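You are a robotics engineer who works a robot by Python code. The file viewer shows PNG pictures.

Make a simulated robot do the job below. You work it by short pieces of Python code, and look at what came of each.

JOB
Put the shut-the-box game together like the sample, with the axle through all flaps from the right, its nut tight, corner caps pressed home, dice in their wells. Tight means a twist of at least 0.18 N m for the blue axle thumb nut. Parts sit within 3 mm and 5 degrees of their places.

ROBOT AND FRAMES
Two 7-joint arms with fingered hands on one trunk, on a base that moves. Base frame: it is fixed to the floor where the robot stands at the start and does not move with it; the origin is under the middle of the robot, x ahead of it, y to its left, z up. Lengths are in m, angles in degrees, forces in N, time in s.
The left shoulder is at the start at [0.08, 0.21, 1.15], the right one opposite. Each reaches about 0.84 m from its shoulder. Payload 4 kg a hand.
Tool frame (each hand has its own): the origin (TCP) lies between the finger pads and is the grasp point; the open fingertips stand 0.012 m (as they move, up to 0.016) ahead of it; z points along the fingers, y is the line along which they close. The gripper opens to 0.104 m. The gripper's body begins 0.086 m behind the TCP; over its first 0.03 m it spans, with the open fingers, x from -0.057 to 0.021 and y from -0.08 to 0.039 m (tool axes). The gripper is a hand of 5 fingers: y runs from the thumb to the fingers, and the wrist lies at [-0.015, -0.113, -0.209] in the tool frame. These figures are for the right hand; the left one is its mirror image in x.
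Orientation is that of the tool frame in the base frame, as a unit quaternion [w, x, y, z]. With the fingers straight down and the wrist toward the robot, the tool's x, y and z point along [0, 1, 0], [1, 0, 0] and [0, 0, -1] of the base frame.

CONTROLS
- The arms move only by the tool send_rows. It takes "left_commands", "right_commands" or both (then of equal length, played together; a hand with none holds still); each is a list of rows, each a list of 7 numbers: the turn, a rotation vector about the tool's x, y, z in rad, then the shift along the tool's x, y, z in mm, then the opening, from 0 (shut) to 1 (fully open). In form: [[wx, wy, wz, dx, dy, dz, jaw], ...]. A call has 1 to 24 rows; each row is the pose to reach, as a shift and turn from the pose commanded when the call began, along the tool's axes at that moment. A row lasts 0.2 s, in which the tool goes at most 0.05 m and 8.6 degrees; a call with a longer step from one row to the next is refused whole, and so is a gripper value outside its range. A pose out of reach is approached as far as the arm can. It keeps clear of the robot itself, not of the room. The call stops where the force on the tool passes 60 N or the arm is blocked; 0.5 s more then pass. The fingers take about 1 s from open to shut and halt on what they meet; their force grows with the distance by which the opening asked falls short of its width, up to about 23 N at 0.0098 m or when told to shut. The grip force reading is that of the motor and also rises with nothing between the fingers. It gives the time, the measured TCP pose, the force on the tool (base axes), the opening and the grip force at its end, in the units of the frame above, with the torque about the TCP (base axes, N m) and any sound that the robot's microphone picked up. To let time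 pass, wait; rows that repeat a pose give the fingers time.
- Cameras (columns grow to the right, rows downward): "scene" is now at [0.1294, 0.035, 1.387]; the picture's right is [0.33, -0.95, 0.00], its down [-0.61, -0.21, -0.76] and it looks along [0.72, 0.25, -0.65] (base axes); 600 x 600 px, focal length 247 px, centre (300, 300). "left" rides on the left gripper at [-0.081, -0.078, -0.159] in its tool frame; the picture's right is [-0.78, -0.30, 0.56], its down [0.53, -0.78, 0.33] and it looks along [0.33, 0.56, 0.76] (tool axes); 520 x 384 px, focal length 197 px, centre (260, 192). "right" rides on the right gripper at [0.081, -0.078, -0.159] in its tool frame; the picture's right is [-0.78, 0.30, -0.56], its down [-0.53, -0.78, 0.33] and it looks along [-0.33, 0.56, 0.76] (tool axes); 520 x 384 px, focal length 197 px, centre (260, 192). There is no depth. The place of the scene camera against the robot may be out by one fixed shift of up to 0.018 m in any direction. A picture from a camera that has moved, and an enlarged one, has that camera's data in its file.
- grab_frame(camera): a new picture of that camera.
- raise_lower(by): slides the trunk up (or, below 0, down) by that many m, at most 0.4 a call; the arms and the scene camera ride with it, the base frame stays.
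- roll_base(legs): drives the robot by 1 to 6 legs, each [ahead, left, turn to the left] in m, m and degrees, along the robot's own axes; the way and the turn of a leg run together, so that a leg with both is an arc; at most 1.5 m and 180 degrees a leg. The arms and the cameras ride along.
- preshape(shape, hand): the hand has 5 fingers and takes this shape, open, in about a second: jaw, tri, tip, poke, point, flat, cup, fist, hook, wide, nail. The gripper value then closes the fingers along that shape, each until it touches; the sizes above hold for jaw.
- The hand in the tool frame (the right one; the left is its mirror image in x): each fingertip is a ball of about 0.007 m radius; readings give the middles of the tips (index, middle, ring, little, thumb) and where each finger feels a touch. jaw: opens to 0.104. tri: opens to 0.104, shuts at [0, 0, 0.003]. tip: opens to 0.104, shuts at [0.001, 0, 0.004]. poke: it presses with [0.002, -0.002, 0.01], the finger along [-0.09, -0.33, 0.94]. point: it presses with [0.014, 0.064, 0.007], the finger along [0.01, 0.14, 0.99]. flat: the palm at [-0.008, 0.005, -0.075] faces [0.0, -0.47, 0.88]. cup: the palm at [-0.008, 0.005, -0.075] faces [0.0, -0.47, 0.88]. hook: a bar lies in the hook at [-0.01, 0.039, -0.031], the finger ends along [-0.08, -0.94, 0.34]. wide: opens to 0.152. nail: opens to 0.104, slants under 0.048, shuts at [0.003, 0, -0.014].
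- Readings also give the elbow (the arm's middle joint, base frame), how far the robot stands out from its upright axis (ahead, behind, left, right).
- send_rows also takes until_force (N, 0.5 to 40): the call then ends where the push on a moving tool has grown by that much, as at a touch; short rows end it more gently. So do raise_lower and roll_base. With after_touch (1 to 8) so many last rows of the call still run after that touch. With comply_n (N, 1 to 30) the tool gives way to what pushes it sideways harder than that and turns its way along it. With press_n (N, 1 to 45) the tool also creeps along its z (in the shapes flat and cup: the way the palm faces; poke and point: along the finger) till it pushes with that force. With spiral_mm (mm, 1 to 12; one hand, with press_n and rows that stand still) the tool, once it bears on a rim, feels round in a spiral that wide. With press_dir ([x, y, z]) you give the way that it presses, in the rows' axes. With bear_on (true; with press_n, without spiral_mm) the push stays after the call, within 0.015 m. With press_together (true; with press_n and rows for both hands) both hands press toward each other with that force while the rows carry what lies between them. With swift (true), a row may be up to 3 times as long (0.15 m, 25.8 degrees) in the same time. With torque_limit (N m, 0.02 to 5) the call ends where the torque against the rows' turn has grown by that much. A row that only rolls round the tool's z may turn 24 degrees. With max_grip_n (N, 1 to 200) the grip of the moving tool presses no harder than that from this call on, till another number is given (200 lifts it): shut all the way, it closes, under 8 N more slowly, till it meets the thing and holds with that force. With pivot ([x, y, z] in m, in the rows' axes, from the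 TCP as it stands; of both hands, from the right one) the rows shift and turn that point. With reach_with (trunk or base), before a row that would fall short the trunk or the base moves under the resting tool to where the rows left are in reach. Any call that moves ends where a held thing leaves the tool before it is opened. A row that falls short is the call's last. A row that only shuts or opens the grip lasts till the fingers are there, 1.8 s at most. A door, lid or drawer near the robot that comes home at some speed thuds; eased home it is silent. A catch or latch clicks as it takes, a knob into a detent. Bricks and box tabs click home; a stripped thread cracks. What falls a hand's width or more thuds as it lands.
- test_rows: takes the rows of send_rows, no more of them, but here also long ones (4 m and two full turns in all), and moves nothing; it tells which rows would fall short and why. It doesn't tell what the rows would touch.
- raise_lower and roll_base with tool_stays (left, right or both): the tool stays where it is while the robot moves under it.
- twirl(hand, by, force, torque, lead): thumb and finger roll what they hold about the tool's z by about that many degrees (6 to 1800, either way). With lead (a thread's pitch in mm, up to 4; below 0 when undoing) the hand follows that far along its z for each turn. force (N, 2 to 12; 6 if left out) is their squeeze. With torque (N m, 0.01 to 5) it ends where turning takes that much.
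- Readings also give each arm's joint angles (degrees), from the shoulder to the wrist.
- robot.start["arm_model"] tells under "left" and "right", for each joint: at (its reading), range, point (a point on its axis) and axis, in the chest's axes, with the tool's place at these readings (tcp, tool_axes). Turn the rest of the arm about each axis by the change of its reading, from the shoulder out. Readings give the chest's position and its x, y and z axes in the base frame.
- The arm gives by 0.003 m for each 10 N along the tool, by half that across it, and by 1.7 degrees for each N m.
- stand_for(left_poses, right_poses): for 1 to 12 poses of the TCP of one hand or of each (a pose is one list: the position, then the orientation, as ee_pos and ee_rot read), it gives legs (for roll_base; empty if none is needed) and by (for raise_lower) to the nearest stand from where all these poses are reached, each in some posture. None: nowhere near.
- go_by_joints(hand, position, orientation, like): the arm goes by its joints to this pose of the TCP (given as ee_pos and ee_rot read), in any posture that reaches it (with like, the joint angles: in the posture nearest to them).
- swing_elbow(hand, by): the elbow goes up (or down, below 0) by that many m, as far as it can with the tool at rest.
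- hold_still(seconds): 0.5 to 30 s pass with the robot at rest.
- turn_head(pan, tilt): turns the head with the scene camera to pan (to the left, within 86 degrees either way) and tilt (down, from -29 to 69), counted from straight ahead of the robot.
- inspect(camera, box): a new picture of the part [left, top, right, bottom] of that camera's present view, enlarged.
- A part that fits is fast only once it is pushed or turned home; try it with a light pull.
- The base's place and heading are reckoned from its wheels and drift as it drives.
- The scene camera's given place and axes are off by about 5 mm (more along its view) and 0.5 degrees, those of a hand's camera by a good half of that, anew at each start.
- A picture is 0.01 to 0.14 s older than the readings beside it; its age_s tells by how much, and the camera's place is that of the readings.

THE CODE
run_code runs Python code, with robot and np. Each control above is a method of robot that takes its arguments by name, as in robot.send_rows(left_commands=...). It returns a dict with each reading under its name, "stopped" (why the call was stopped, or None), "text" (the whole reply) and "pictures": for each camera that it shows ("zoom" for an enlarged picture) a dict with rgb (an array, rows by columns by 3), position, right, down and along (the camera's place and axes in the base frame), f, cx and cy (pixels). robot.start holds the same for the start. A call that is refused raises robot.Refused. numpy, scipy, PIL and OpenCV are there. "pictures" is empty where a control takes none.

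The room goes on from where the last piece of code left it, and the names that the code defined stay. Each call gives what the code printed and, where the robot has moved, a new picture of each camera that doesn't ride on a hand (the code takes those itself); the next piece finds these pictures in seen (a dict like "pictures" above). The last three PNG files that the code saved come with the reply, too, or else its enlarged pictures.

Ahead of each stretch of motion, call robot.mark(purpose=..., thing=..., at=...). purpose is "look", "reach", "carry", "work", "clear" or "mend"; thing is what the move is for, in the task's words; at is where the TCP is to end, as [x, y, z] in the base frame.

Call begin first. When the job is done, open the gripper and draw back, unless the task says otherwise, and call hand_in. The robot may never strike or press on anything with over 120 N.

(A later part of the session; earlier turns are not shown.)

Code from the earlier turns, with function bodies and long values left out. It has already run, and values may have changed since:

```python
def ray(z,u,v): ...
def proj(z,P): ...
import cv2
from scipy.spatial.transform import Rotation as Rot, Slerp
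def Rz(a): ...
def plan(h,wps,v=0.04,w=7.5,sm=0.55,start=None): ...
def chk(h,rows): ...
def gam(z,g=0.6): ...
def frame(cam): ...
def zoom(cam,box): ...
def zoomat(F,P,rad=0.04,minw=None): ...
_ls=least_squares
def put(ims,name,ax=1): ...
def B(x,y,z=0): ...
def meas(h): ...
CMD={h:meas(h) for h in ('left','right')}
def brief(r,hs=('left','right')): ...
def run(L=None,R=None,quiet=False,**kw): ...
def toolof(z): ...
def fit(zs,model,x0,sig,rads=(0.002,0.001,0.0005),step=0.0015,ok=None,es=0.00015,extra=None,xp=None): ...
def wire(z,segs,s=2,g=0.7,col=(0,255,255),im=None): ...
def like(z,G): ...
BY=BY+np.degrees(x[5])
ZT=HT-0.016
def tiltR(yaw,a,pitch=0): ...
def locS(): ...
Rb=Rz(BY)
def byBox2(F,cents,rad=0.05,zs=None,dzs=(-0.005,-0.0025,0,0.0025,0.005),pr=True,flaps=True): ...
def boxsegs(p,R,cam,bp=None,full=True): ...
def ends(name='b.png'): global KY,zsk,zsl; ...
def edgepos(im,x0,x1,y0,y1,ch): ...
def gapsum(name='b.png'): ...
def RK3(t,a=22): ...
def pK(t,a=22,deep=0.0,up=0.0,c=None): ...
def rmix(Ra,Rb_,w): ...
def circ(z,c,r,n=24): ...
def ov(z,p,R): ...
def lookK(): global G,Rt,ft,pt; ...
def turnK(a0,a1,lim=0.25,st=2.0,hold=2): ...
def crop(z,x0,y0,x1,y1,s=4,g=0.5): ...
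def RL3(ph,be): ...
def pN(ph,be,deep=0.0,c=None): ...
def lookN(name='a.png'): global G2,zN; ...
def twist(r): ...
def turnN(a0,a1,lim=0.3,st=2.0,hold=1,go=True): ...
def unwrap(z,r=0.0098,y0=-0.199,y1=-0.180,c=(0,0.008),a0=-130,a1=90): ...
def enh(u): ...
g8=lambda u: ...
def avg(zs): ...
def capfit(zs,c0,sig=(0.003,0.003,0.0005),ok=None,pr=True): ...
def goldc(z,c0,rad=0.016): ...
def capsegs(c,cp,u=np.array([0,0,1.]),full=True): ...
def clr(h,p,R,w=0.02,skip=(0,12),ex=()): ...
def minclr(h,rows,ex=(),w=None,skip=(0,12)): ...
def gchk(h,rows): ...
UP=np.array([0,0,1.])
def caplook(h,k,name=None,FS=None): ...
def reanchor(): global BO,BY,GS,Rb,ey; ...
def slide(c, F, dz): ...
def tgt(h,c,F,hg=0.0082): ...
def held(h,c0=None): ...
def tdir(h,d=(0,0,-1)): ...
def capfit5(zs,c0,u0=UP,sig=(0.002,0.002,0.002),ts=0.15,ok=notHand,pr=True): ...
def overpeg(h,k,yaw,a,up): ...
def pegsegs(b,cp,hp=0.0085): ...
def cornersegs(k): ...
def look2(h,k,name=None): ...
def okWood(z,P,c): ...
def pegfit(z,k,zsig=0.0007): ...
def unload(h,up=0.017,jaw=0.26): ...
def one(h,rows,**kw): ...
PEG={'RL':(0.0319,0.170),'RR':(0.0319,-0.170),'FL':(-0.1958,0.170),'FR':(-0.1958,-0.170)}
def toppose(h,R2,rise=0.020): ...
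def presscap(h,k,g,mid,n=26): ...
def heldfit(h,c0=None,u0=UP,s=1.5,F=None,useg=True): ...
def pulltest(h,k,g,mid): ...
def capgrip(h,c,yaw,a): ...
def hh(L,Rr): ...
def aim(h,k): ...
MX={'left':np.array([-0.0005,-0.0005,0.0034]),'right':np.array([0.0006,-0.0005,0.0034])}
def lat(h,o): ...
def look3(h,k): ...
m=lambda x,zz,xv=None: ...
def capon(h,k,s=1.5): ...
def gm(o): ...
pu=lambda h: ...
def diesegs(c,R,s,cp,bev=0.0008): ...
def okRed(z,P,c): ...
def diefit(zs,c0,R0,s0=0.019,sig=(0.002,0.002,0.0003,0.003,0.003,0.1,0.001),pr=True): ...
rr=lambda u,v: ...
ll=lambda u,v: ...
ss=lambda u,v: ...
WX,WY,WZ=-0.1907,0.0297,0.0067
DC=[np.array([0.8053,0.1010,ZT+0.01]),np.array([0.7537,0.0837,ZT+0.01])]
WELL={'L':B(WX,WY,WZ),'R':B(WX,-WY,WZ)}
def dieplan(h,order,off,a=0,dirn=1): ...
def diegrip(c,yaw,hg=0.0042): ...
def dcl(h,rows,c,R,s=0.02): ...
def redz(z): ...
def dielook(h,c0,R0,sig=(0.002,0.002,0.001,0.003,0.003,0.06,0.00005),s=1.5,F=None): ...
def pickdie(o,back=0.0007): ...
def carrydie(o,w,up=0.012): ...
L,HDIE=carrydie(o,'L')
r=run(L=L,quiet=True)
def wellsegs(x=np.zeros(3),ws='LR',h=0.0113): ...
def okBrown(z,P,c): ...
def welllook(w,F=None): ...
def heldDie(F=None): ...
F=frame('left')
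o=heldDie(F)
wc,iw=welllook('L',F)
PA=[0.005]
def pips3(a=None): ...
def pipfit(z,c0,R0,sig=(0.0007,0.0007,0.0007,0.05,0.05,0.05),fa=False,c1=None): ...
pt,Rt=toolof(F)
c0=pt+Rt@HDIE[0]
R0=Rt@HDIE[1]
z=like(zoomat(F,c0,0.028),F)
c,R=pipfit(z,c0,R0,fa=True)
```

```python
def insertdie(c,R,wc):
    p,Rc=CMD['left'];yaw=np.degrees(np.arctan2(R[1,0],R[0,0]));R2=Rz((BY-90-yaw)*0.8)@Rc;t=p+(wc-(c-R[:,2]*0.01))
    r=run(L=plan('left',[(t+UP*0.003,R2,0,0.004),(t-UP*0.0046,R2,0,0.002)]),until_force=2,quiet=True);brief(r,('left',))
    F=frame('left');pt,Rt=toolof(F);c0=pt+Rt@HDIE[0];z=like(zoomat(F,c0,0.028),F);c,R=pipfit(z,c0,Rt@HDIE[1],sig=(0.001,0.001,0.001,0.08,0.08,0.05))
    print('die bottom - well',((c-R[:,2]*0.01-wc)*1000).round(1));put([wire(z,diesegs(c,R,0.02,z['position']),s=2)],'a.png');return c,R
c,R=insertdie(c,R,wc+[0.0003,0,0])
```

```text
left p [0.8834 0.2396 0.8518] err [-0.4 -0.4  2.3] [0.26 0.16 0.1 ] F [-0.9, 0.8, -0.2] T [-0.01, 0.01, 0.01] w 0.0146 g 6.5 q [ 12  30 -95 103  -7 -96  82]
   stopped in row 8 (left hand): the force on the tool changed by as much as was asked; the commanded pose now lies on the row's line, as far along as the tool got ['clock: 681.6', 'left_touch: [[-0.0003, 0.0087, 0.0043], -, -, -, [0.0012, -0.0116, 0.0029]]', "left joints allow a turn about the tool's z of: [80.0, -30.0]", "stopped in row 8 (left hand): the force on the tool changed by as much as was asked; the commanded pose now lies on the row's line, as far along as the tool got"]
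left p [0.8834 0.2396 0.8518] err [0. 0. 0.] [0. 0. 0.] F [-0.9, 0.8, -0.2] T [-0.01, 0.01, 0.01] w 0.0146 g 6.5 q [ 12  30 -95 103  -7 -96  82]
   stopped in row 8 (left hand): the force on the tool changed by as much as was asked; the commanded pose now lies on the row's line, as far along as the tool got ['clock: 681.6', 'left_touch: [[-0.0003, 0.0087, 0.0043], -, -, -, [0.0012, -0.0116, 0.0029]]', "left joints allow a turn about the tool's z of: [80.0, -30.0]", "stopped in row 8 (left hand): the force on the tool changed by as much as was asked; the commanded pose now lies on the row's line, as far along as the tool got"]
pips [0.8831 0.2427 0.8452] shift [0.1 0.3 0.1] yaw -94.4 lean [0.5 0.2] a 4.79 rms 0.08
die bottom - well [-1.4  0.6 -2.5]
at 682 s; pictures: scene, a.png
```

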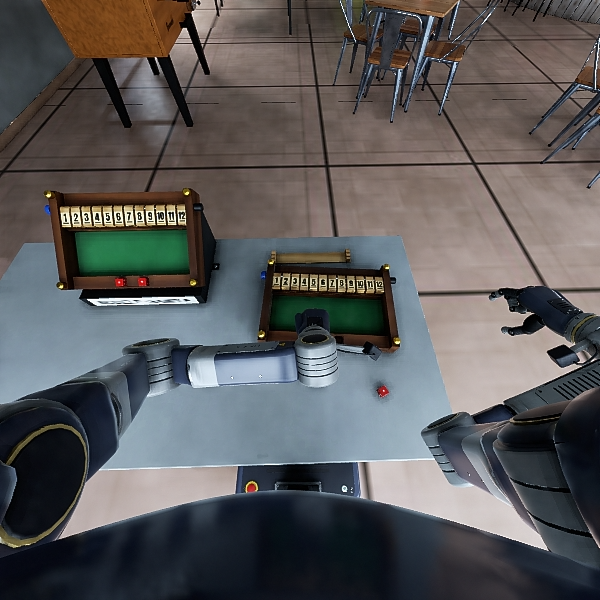

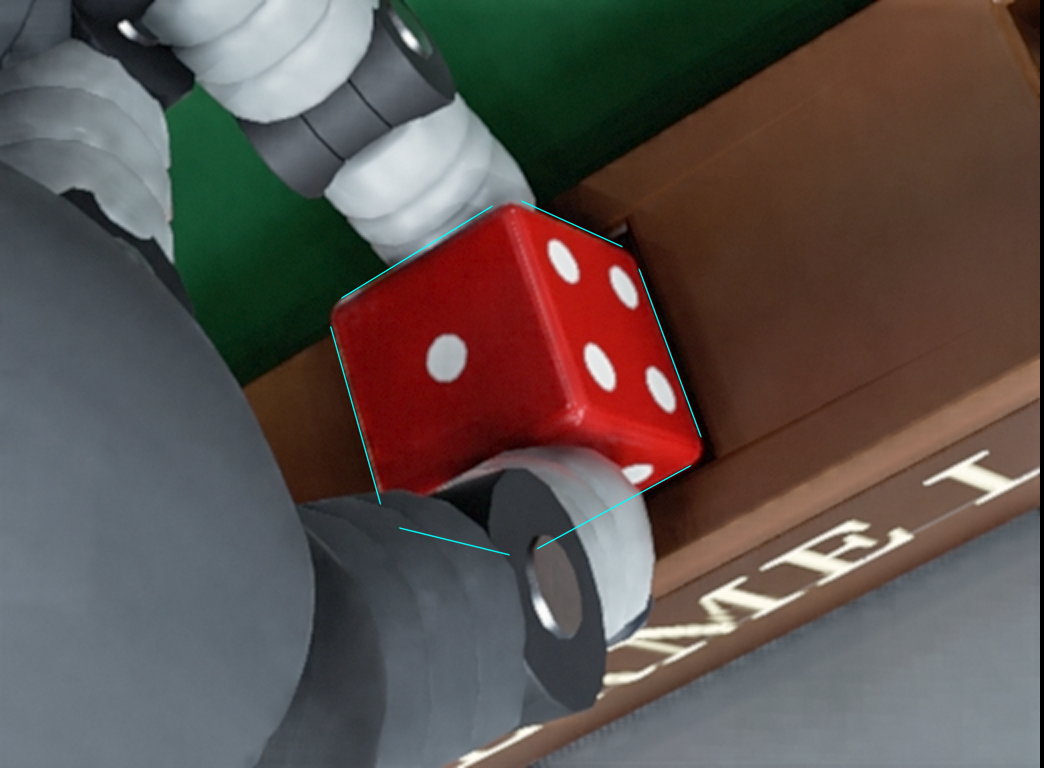

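```python
def welllook(w,F=None):
    F=frame('left') if F is None else F;zs=[like(zoomat(F,B(WX,y,WZ),0.022),F) for y in (WY,-WY)]
    def m(x,zz,xv=None): return wellsegs(x)+[(B(WX+0.0195,y0,WZ)+x,B(WX+0.0195,y0+0.03,WZ)+x) for y0 in ()]
    x,inf=fit(zs,m,np.zeros(3),(0.002,0.002,0.001),rads=(0.002,0.001,0.0005),step=0.001,ok=okBrown)
    print('well',(x*1000).round(1),inf['n'],inf['inl'],inf['med']);return WELL[w]+x,[wire(z,wellsegs(x),s=1.5,g=0.5) for z in zs]
F=frame('left');wc,iw=welllook('L',F);pt,Rt=toolof(F);c0=pt+Rt@HDIE[0];z=like(zoomat(F,c0,0.028),F);c,R=pipfit(z,c0,Rt@HDIE[1])
print('die bottom - well',((c-R[:,2]*0.01-wc)*1000).round(1));put(iw,'a.png')
```

```text
well [ 0.8  0.5 -2.1] 73 65 0.093
pips [0.8831 0.2427 0.8452] shift [0.1 0.3 0.1] yaw -94.4 lean [0.5 0.2] a 4.79 rms 0.08
die bottom - well [-1.7  0.1  0.4]
at 682 s; pictures: a.png
```

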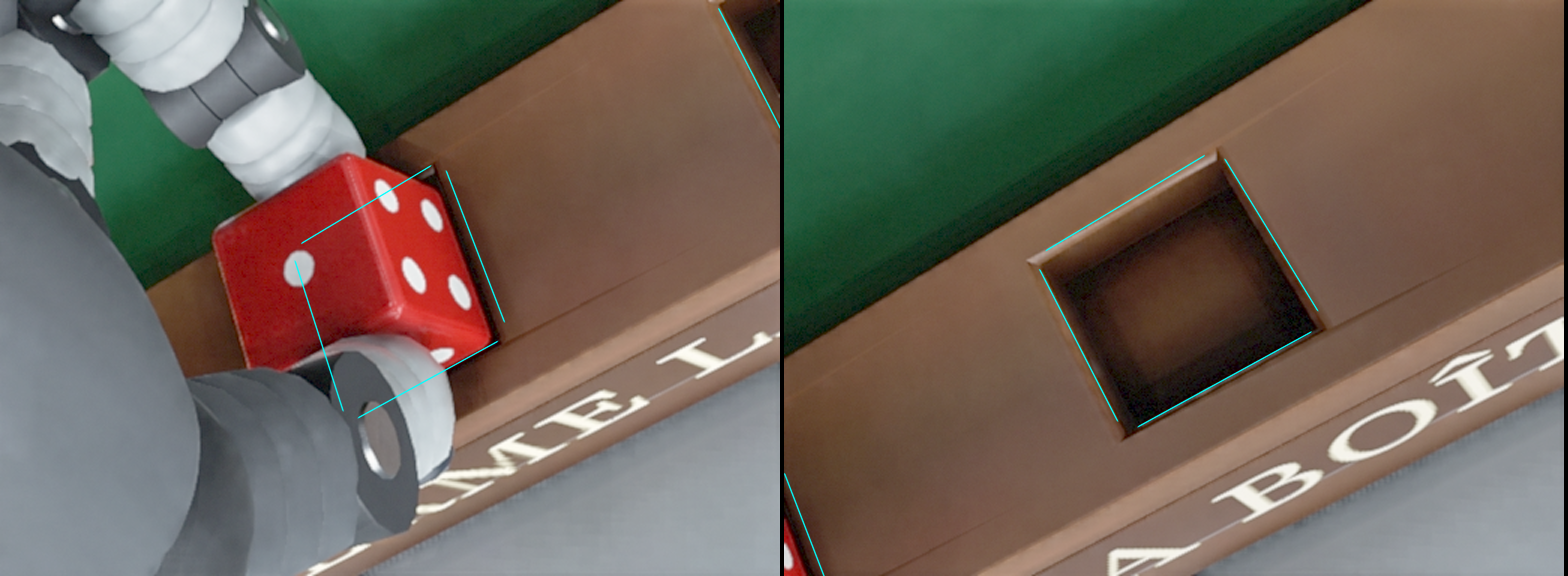

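```python
p,Rc=CMD['left'];t=p+Rb@np.array([0.0008,0,0])
r=run(L=plan('left',[(t-UP*0.0005,Rc,0,0.0015),(t-UP*0.0045,Rc,0,0.0015)]),until_force=3,quiet=True);brief(r,('left',));print((meas('left')[0]-p)*1000)
F=frame('left');pt,Rt=toolof(F);c0=pt+Rt@HDIE[0];z=like(zoomat(F,c0,0.028),F);c,R=pipfit(z,c0,Rt@HDIE[1],sig=(0.001,0.001,0.001,0.08,0.08,0.05))
print('die bottom - well',((c-R[:,2]*0.01-WELL['L'])*1000).round(1));put([wire(z,diesegs(c,R,0.02,z['position']),s=2)],'a.png')
```

```text
left p [0.8843 0.2409 0.8461] err [ 0.1  1.4 -1.2] [0. 0. 0.] F [-0.2, -0.1, 0.3] T [0.01, 0.0, 0.03] w 0.0153 g 7.1 q [ 12  30 -95 102  -7 -95  82]
   None ['clock: 682.9', 'left_touch: [[0.0002, 0.0091, 0.0045], -, -, -, [0.0002, -0.0108, 0.0026]]', "left joints allow a turn about the tool's z of: [80.0, -30.0]"]
[ 0.9  1.3 -5.7]
pips [0.8854 0.2416 0.84  ] shift [0.2 0.5 0.3] yaw -94.1 lean [ 0.1 -3.6] a 4.79 rms 0.1
die bottom - well [ 1.4  0.1 -6.9]
at 683 s; pictures: scene, a.png
```

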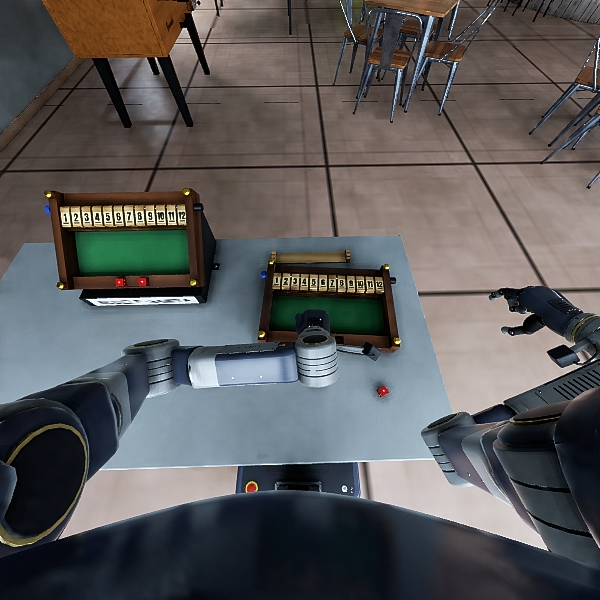

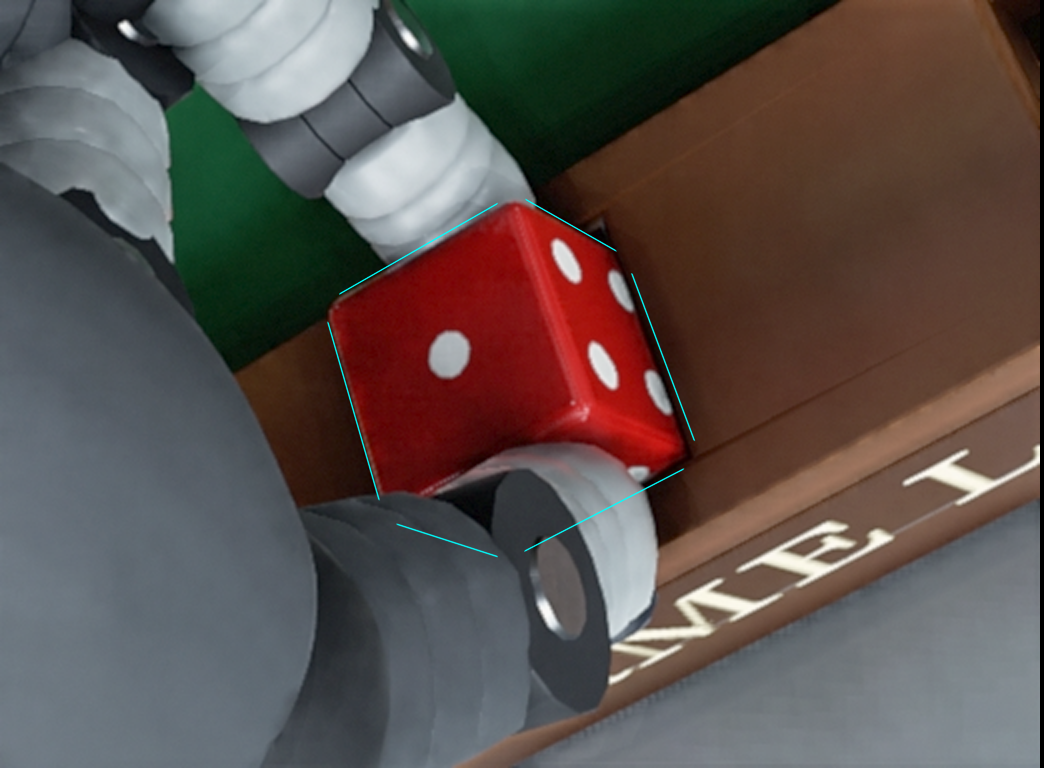

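```python
p,Rc=CMD['left']
robot.mark(purpose='clear',thing='die in the left well',at=[float(x) for x in p+UP*0.03])
r=run(L=[(p,Rc,0.27)]+plan('left',[(p+UP*0.03,Rc,0.28)],v=0.01,start=(p,Rc,0.27)),quiet=True);brief(r,('left',))
F=frame('left');wc,iw=welllook('L',F);z=like(zoomat(F,WELL['L']+UP*0.003,0.025),F)
put([wire(z,diesegs(WELL['L'],Rz(BY-90),0.02,z['position'])+wellsegs(np.zeros(3),'L'),s=2)],'a.png')
```

```text
left p [0.8835 0.2416 0.8755] err [-0.7  2.1 -1.8] [-0.   -0.16 -0.  ] F [-0.5, -0.2, -0.5] T [0.0, 0.02, 0.02] w 0.0279 g 0.1 q [   9   31  -90  106   -5 -100   80]
   None ['clock: 685.2', "left joints allow a turn about the tool's z of: [260.0, -20.0]"]
well [-0.1 -1.1  1.1] 72 64 0.055
at 685 s; pictures: scene, a.png
```

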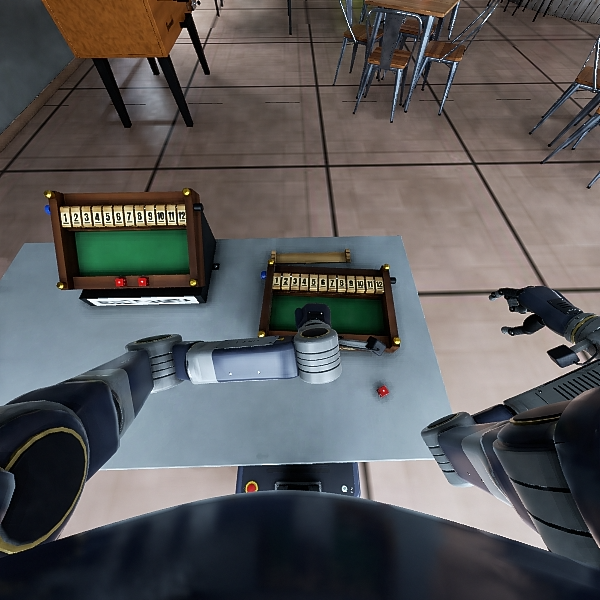

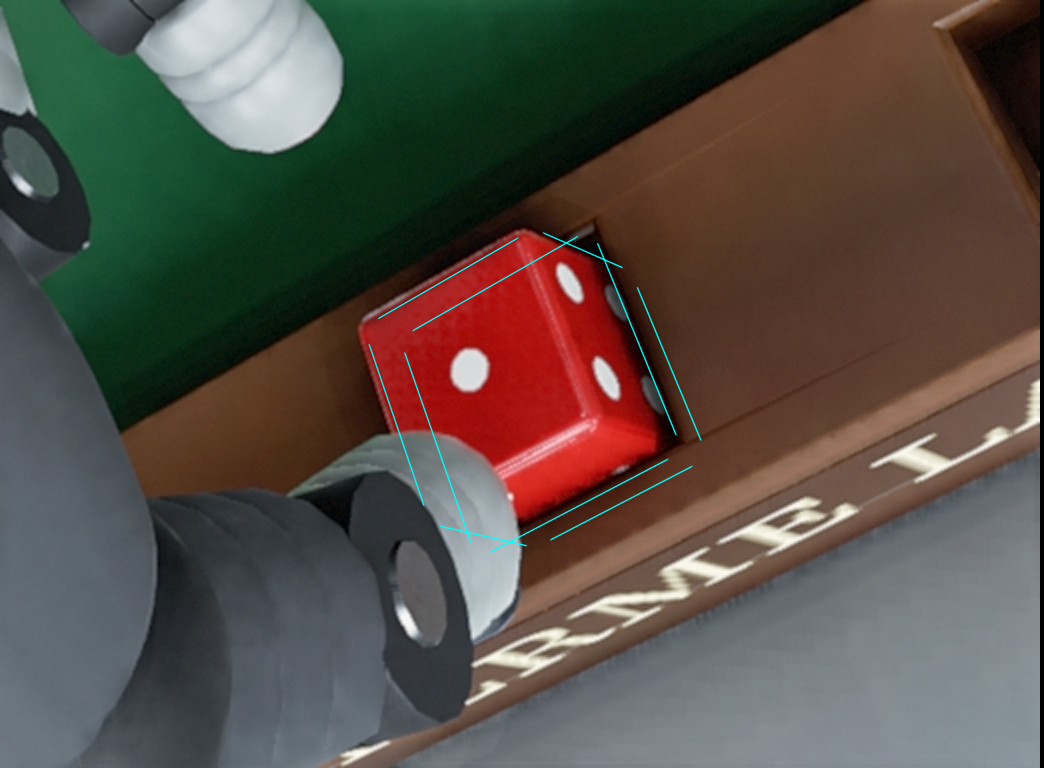

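```python
def zonaxis(z,u,v,P):
    p,d=ray(z,u,v);A=np.c_[d[:2]];s=np.linalg.lstsq(A,(P-p)[:2],rcond=None)[0][0];q=p+d*s;return q,(q-P)*1000
print('die top over rim',zonaxis(z,470/2,370/2,wc)[1].round(1))
zr=like(zoomat(F,WELL['R'],0.016),F);x=wc-WELL['L']
sg=wellsegs(x,'R')+wellsegs(x-UP*0.008,'R',0.0105)
z_s2=zoom('scene',[110,270,152,296]);
# sample: fit of the die tops in the sample's frame
put([wire(zr,sg,s=1.6,g=0.45),gam(z_s2,0.7)],'a.png')
p,Rc=CMD['left'];p2,R2=diegrip(DC[1],115.8-270)
L=plan('left',[(np.r_[(p+(p2-p)*0.1)[:2],0.882],tiltR(-25,0,0),0.29),(np.r_[(p+(p2-p)*0.5)[:2],0.880],tiltR(-85,0,0),0.29),(np.r_[(p+(p2-p)*0.92)[:2],0.862],tiltR(-140,0,0),0.29),(p2+UP*0.022,R2,0.29,0.015)],v=0.03,w=8)
print(len(L),minclr('left',L,skip=()),chk('left',L),gchk('left',L),dcl('left',L,WELL['L']+UP*0.002,Rb))
```

```text
die top over rim [-0.5  0.5 12.3]
21 {'box': (16, 0), 'table': (29, 20)} every row is in reach (21, [-29, 45, -59, 62, 74, -80, -78]) 20.0
at 685 s; pictures: scene, a.png
```

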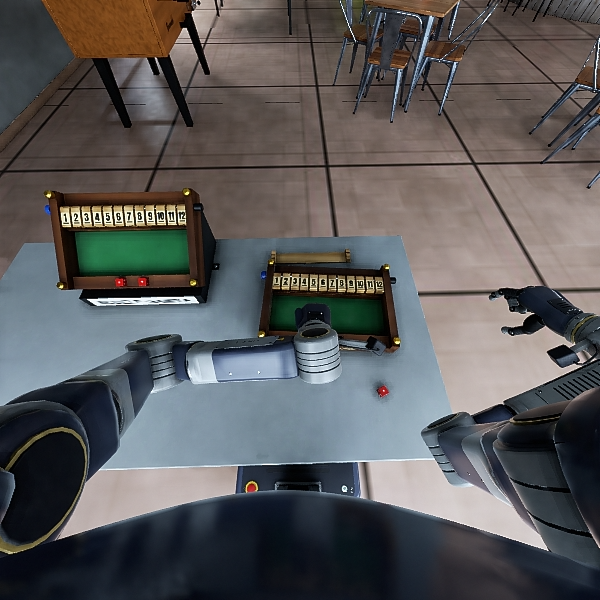

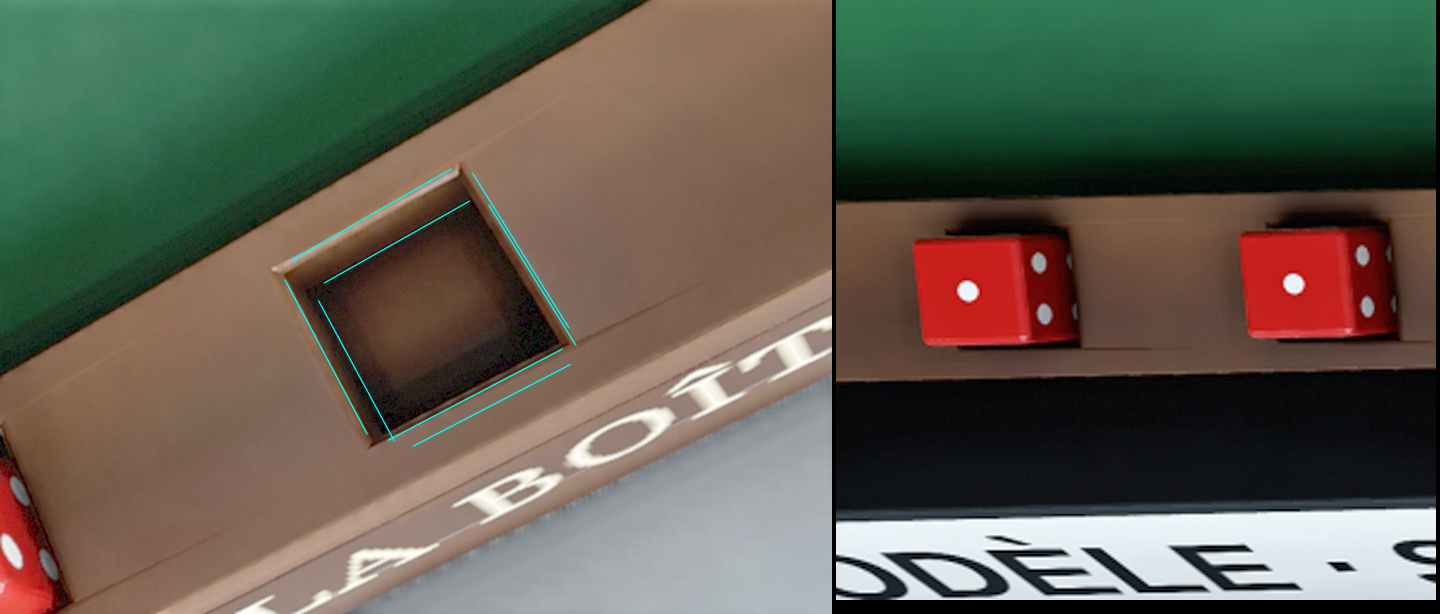

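```python
robot.mark(purpose='reach',thing='second die',at=[float(x) for x in p2])
r=run(L=L,quiet=True);brief(r,('left',))
o0=dielook('left',DC[1],Rz(115.8))
assert np.linalg.norm((o0['c']-DC[1]))<0.004 and abs(o0['yaw']-115.8)<3
o=pickdie(o0,back=0.0);put([o0['im'],o['im']],'a.png')
L,HDIE=carrydie(o,'R');print(dcl('left',L,WELL['L']+UP*0.002,Rb))
```

```text
left p [0.7533 0.0842 0.8399] err [-0.2  1.2 -0.2] [-0.38 -0.17 -0.07] F [0.2, 0.6, -0.4] T [0.02, 0.02, 0.02] w 0.0292 g 0.0 q [-24  63 -93  62 104 -62 -78]
   None ['clock: 690.0', "left joints allow a turn about the tool's z of: [100.0, -140.0]"]
die [0.7534 0.0846 0.8096] yaw 115.1 lean [-0.1  0. ] 97 97 0.096 in tool [-1.5  2.1 30.4]
left p [0.7509 0.085  0.8178] err [-0.   2.  -0.1] [-0.41 -0.01  0.22] F [-0.4, 0.7, -0.3] T [0.0, -0.01, -0.02] w 0.0158 g 7.2 q [-25  60 -93  59 103 -61 -81]
   None ['clock: 692.5', 'left_touch: [[-0.0009, 0.0086, 0.0048], -, -, -, [-0.0011, -0.0108, 0.003]]', "left joints allow a turn about the tool's z of: [90.0, -40.0]"]
[[-0.0003, 0.0125, 0.004], [0.0087, -0.0035, -0.053], [0.0242, -0.0072, -0.0607], [0.0357, -0.0068, -0.0663], [0.0005, -0.0175, 0.003]]
die [0.7516 0.0847 0.8102] yaw 113.8 lean [-0.1  0. ] 71 70 0.029 in tool [ 0.4 -0.4  7.7]
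yaw -154.90238019871003 -2.8185493706988667
23 {'table': (12, 0), 'box': (4, 22)} every row is in reach (29, [-17, 77, -117, 94, 40, -85, 126])
44.9
at 692 s; pictures: scene, a.png
```

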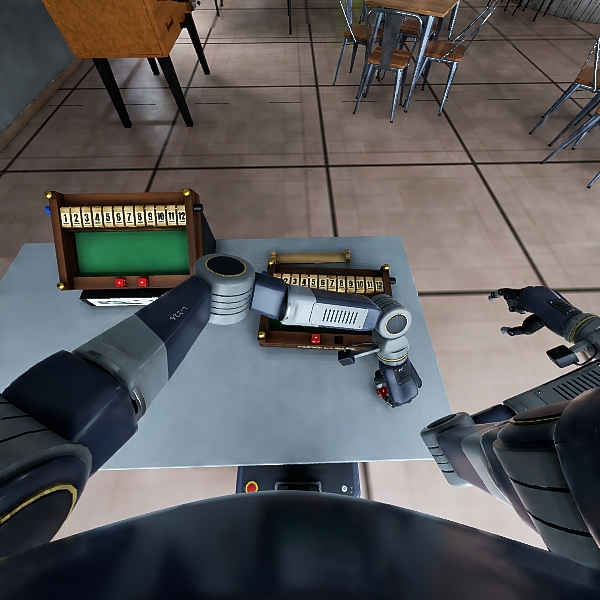

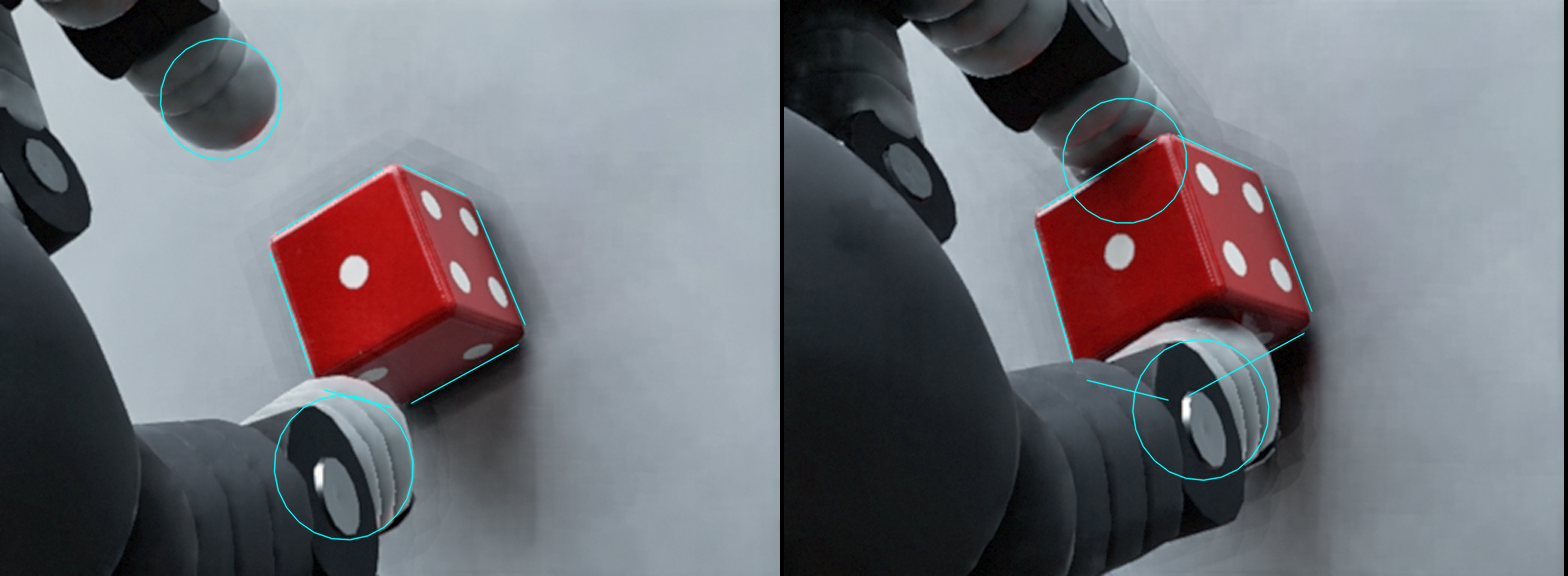

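```python
robot.mark(purpose='carry',thing='die to the right well',at=[float(x) for x in WELL['R']+UP*0.012])
r=run(L=L,quiet=True);brief(r,('left',));print(r['left_fingertips'])
F=frame('left');pt,Rt=toolof(F);c0=pt+Rt@HDIE[0];z=like(zoomat(F,c0,0.028),F);c,R=pipfit(z,c0,Rt@HDIE[1])
zw_=like(zoomat(F,WELL['R']+UP*0.004,0.022),F)
x,inf=fit([zw_],lambda x,zz,xv=None:wellsegs(x,'R',0.0115),np.zeros(3),(0.002,0.002,0.0003),rads=(0.002,0.001,0.0005),step=0.0008,ok=okBrown);wc=WELL['R']+x
print('well',x*1000,inf['n'],inf['inl'],'die bottom - well',((c-R[:,2]*0.01-wc)*1000).round(1),'cmd-based',(CMD['left'][0]-pt)*1000)
G2,_=byBox2(F,[(-0.19,-0.17,0.02),(-0.1,-0.17,0.02),(-0.02,-0.08,0.0)],flaps=False,dzs=(0,),pr=False)
put([wire(zw_,diesegs(c,R,0.02,z['position'])+wellsegs(x,'R',0.0115),s=2,g=0.55)],'a.png')
```

```text
left p [0.8794 0.1836 0.8653] err [-0.6  1.2 -1.3] [-0.11 -0.34 -0.18] F [0.5, 0.5, -0.1] T [0.01, 0.01, 0.04] w 0.0158 g 6.9 q [  -9   41  -86   95    3 -100   92]
   None ['clock: 697.6', 'left_touch: [[-0.0008, 0.0092, 0.0047], -, -, -, [-0.0006, -0.0102, 0.0037]]', "left joints allow a turn about the tool's z of: [90.0, -30.0]"]
[[-0.0003, 0.0125, 0.004], [0.008, -0.0022, -0.0588], [0.0248, -0.0045, -0.0662], [0.0368, -0.0055, -0.0698], [-0.0012, -0.0169, 0.0033]]
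pips [0.8808 0.1831 0.8589] shift [ 0.1 -0.1  0.3] yaw -93.0 lean [0.1 0.7] a 4.79 rms 0.1
well [ 1.362  -0.62   -0.0006] 39 38 die bottom - well [-0.3  0.7 11.9] cmd-based [-0.9313 -0.2493  0.3559]
by box left [1.2 0.5 1.6] [-0.06  0.43 -0.11] 243 234 0.027
at 698 s; pictures: scene, a.png
```

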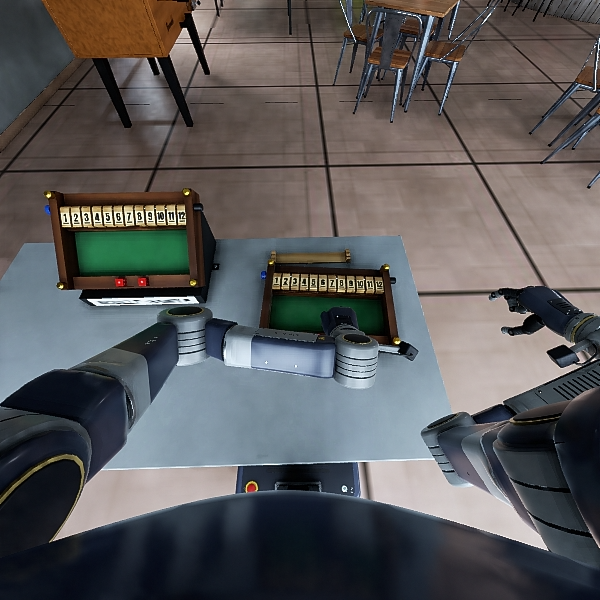

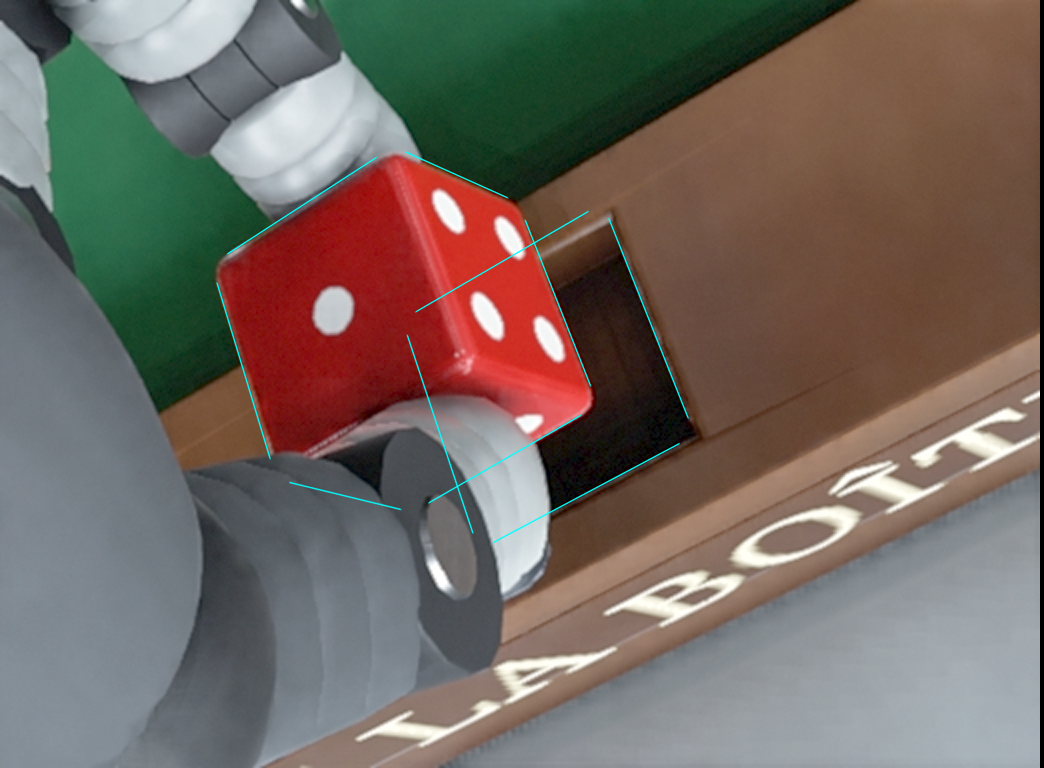

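```python
p,Rc=CMD['left'];R2=Rz(-0.8)@Rc;t=p-np.array([-0.0002,0.0006,0.013])
r=run(L=plan('left',[(t+UP*0.003,R2,0,0.004),(t-UP*0.0048,R2,0,0.002)]),until_force=3,quiet=True);brief(r,('left',))
F=frame('left');pt,Rt=toolof(F);c0=pt+Rt@HDIE[0];z=like(zoomat(F,c0,0.028),F);c,R=pipfit(z,c0,Rt@HDIE[1],sig=(0.001,0.001,0.001,0.08,0.08,0.05))
print('die bottom - well',((c-R[:,2]*0.01-WELL['R'])*1000).round(1));put([wire(z,diesegs(c,R,0.02,z['position']),s=2)],'a.png')
```

```text
left p [0.8811 0.1839 0.8499] err [0.9 2.1 1.1] [-0.43 -0.17 -0.03] F [-0.2, 2.0, 1.5] T [0.02, 0.01, -0.01] w 0.0158 g 7.0 q [ -8  39 -88  93   1 -96  92]
   None ['clock: 699.4', 'left_touch: [[-0.0009, 0.0084, 0.0046], -, -, -, [-0.0008, -0.0108, 0.0031]]', "left joints allow a turn about the tool's z of: [90.0, -40.0]"]
pips [0.8823 0.1834 0.8422] shift [ 0.3 -0.3  0.6] yaw -92.7 lean [1.1 2. ] a 4.79 rms 0.09
die bottom - well [ 2.3  0.2 -4.8]
at 699 s; pictures: scene, a.png
```

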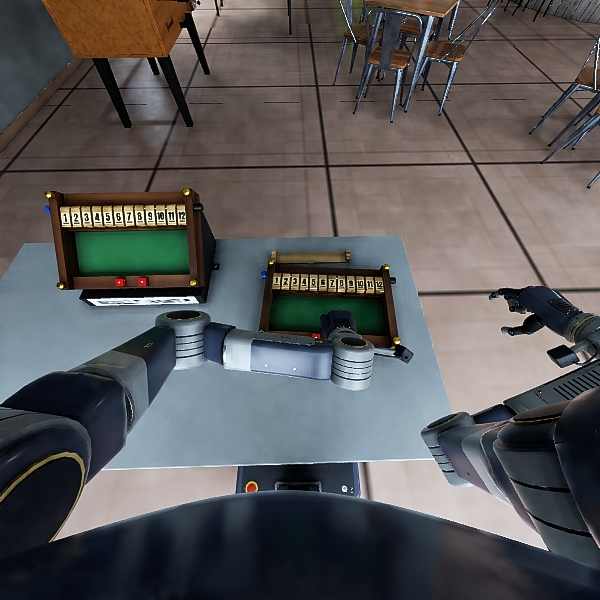

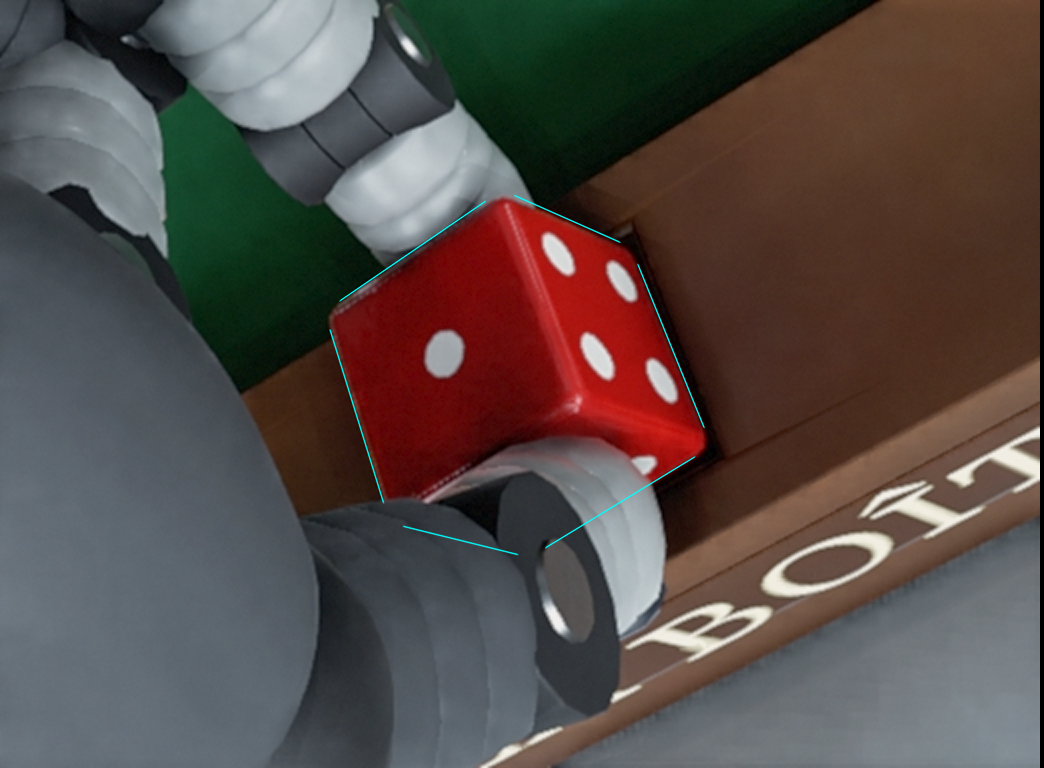

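```python
p,Rc=CMD['left'];t=p+Rb@np.array([-0.0009,-0.0005,0]);R2=Rz(-0.8)@Rc;pm=meas('left')[0]
r=run(L=plan('left',[(t+UP*0.0002,R2,0,0.0008),(t-UP*0.003,R2,0,0.0015)]),until_force=3,quiet=True);brief(r,('left',));print((meas('left')[0]-pm)*1000)
F=frame('left');pt,Rt=toolof(F);c0=pt+Rt@HDIE[0];z=like(zoomat(F,c0,0.028),F);c,R=pipfit(z,c0,Rt@HDIE[1],sig=(0.001,0.001,0.001,0.08,0.08,0.05))
print('die bottom - well',((c-R[:,2]*0.01-WELL['R'])*1000).round(1));put([wire(z,diesegs(c,R,0.02,z['position']),s=2)],'a.png')
```

```text
left p [0.8797 0.1827 0.8462] err [0.4 1.3 0.4] [-0.42 -0.16 -0.04] F [0.9, 0.1, -1.1] T [0.01, 0.0, 0.0] w 0.015 g 6.9 q [ -7  39 -88  93   1 -95  92]
   stopped in row 5 (left hand): the force on the tool changed by as much as was asked; the commanded pose now lies on the row's line, as far along as the tool got ['clock: 701.2', 'left_touch: [[-0.0005, 0.0094, 0.0049], -, -, -, [-0.0012, -0.0112, 0.0029]]', "left joints allow a turn about the tool's z of: [90.0, -40.0]", "stopped in row 5 (left hand): the force on the tool changed by as much as was asked; the commanded pose now lies on the row's line, as far along as the tool got"]
left p [0.8797 0.1827 0.8462] err [0. 0. 0.] [0. 0. 0.] F [0.9, 0.1, -1.1] T [0.01, 0.0, 0.0] w 0.015 g 6.9 q [ -7  39 -88  93   1 -95  92]
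   stopped in row 5 (left hand): the force on the tool changed by as much as was asked; the commanded pose now lies on the row's line, as far along as the tool got ['clock: 701.2', 'left_touch: [[-0.0005, 0.0094, 0.0049], -, -, -, [-0.0012, -0.0112, 0.0029]]', "left joints allow a turn about the tool's z of: [90.0, -40.0]", "stopped in row 5 (left hand): the force on the tool changed by as much as was asked; the commanded pose now lies on the row's line, as far along as the tool got"]
[-1.4 -1.2 -3.7]
pips [0.8804 0.1822 0.8394] shift [0.3 0.  0.2] yaw -94.0 lean [-0.6  0.4] a 4.79 rms 0.07
die bottom - well [ 0.7 -0.7 -7.5]
at 701 s; pictures: scene, a.png
```

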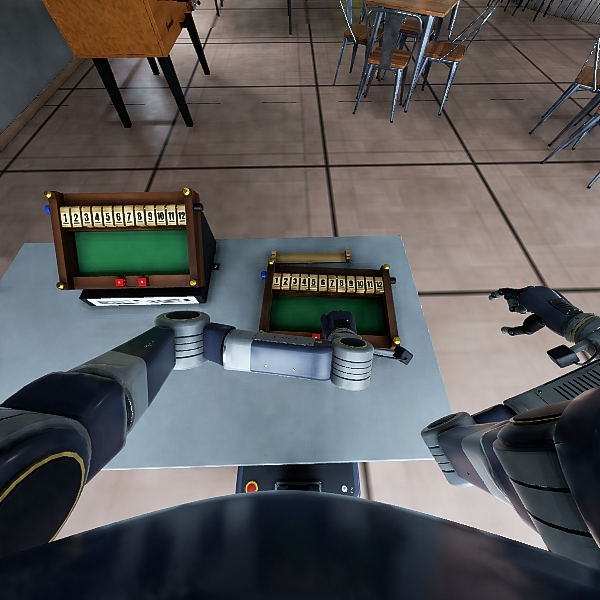

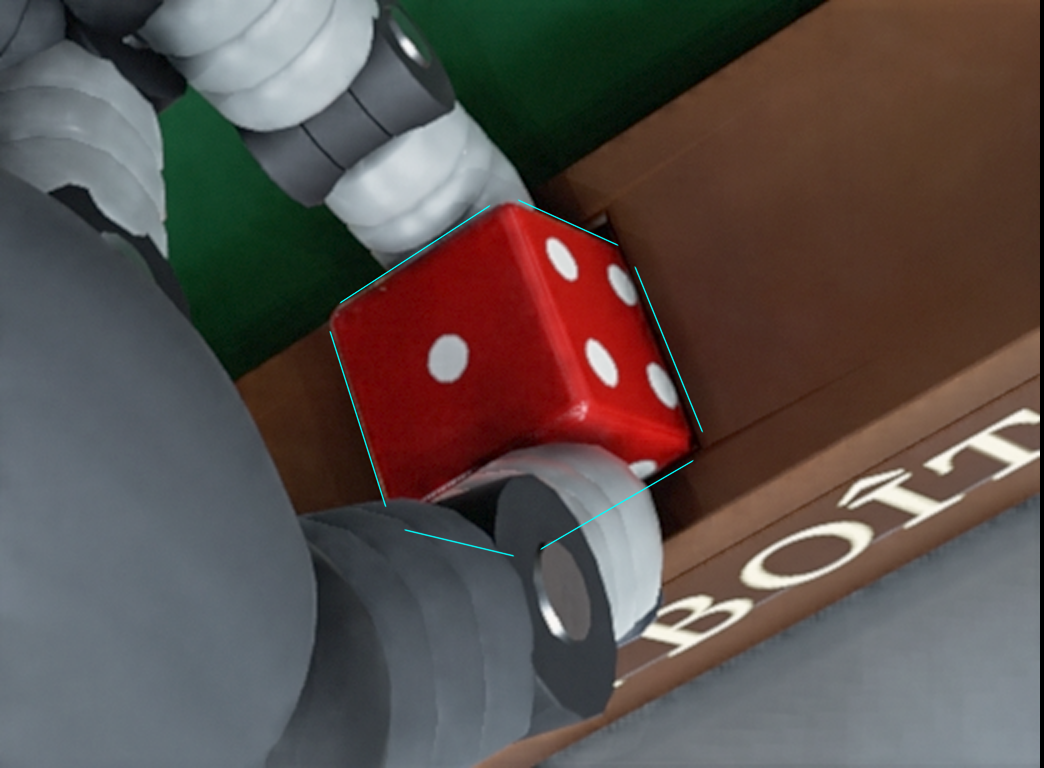

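```python
p,Rc=CMD['left']
robot.mark(purpose='clear',thing='die in the right well',at=[float(x) for x in p+UP*0.035])
r=run(L=[(p,Rc,0.27)]+plan('left',[(p+UP*0.035,Rc,0.32)],v=0.012,start=(p,Rc,0.27)),quiet=True);brief(r,('left',))
F=frame('left');z=like(zoomat(F,WELL['R']+UP*0.003,0.025),F)
G2,_=byBox2(F,[(-0.19,-0.17,0.02),(-0.1,-0.17,0.02),(-0.02,-0.08,0.0)],flaps=False,dzs=(0,),pr=False)
put([wire(z,[],s=2)],'a.png')
p,Rc=CMD['left'];pe=np.array([0.83,0.52,0.95]);Re=tiltR(-10,0,10)
L=plan('left',[(np.array([0.86,0.26,0.92]),rmix(Rc,Re,0.3),0.45),(pe,Re,0.6)],v=0.035);print(len(L),minclr('left',L,skip=()),chk('left',L),gchk('left',L))
```

```text
left p [0.8787 0.1819 0.881 ] err [-1.  -0.8 -0.2] [0. 0. 0.] F [0.9, -0.2, -0.2] T [0.01, 0.0, 0.02] w 0.0333 g 0.1 q [  -9   41  -84   97    3 -101   89]
   None ['clock: 703.6', "left joints allow a turn about the tool's z of: [250.0, -80.0]"]
by box left [0.7 0.4 1.1] [-0.04  0.12  0.04] 259 238 0.032
12 {'box': (28, 0)} left hand would fall short: row 9, 10, 11, 12 (row 9: the arm would meet the robot's body; short by 0.021 m and 1.0 degrees; the last pose is in reach with the trunk moved by 0.05 m; with reach_with the robot looks for a place from which the rows are in reach) (1, [67, -41, -11, 145, 36, -85, -66])
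at 704 s; pictures: scene, a.png
```

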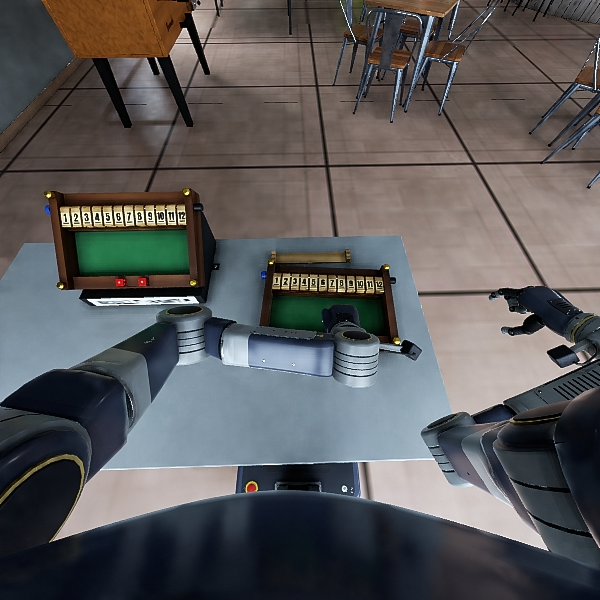

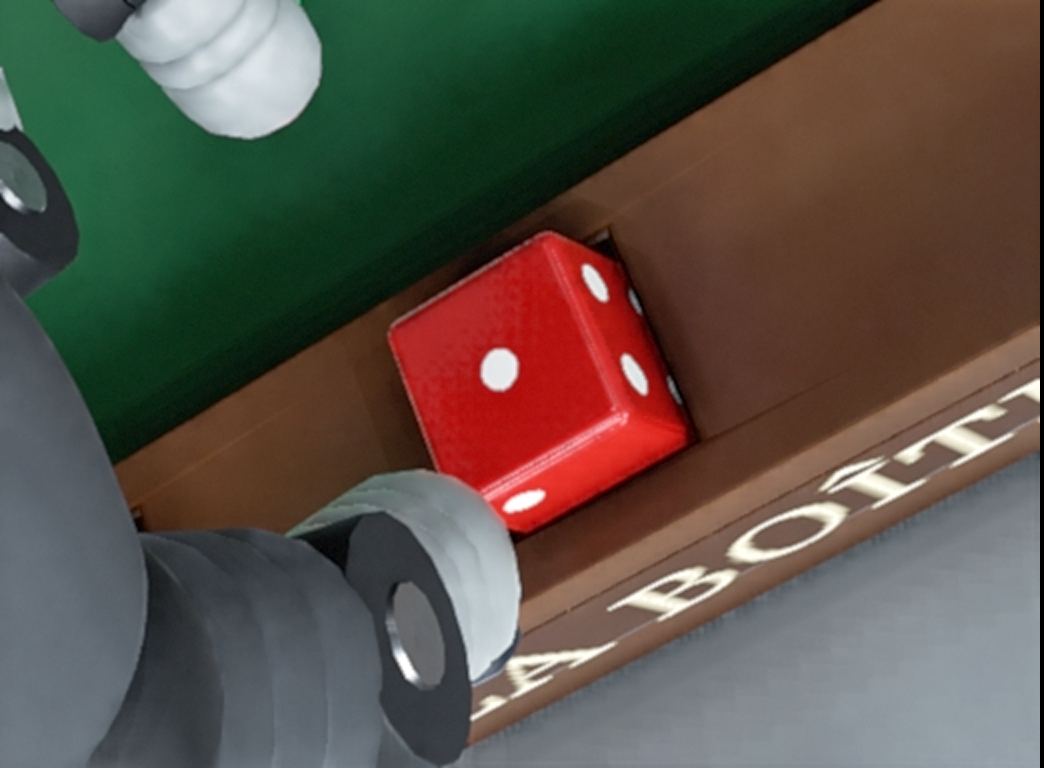

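```python
for pe,Re in (((0.86,0.49,0.92),tiltR(-45,0,10)),((0.87,0.48,0.91),tiltR(-35,-10,10)),((0.88,0.47,0.91),tiltR(-30,0,0))):
    pe=np.array(pe);L=plan('left',[(np.array([0.872,0.26,0.908]),rmix(Rc,Re,0.3),0.45),(pe,Re,0.6)],v=0.035);c=chk('left',L);g=gchk('left',L);d=minclr('left',L,skip=());print(pe,len(L),d,c[:80],g)
    if 'every row' in c and g and g[0]>10 and all(v[0]>15 for v in d.values()): break
else: raise SystemExit
robot.mark(purpose='clear',thing='finished shut-the-box game',at=[float(x) for x in pe])
r=run(L=L,quiet=True);brief(r)
GS=locS()
put([gam(zoom('scene',[250,240,410,400]),0.65),gam(zoom('scene',[40,170,220,350]),0.65)],'a.png')
put([gam(zoom('scene',[258,258,330,330]),0.6),gam(zoom('scene',[330,255,402,327]),0.6)],'b.png')
put([cv2.resize(gam(zoomat(GS,B(*PEG[k],0.03),0.012,minw=20),0.6),(390,390)) for k in ('RL','RR','FL','FR')],'c.png')
```

```text
[0.86 0.49 0.92] 11 {'box': (26, 0)} every row is in reach (13, [47, -17, -8, 129, 45, -101, -70])
left p [0.8609 0.4892 0.9204] err [ 0.9 -0.8  0.4] [ 0.05  0.05 -0.16] F [0.4, 0.7, 0.2] T [-0.01, -0.02, 0.02] w 0.0616 g 0.0 q [  87   94 -141  129  -10   -8   71]
right p [ 0.903  -0.1794  0.9323] err [3.  0.6 2.3] [-0.29  0.04  0.28] F [0.0, 0.2, 0.7] T [0.0, -0.01, -0.02] w 0.0614 g 0.0 q [ 75  17  -9  97  53 -95 -63]
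   None ['clock: 706.8', "left joints allow a turn about the tool's z of: [40.0, -100.0]"]
by box scene [ 0.1 -0.9  0.1] [0.08 0.02 0.01] 1287 1021 0.061
at 707 s; pictures: scene, a.png, b.png, c.png
```

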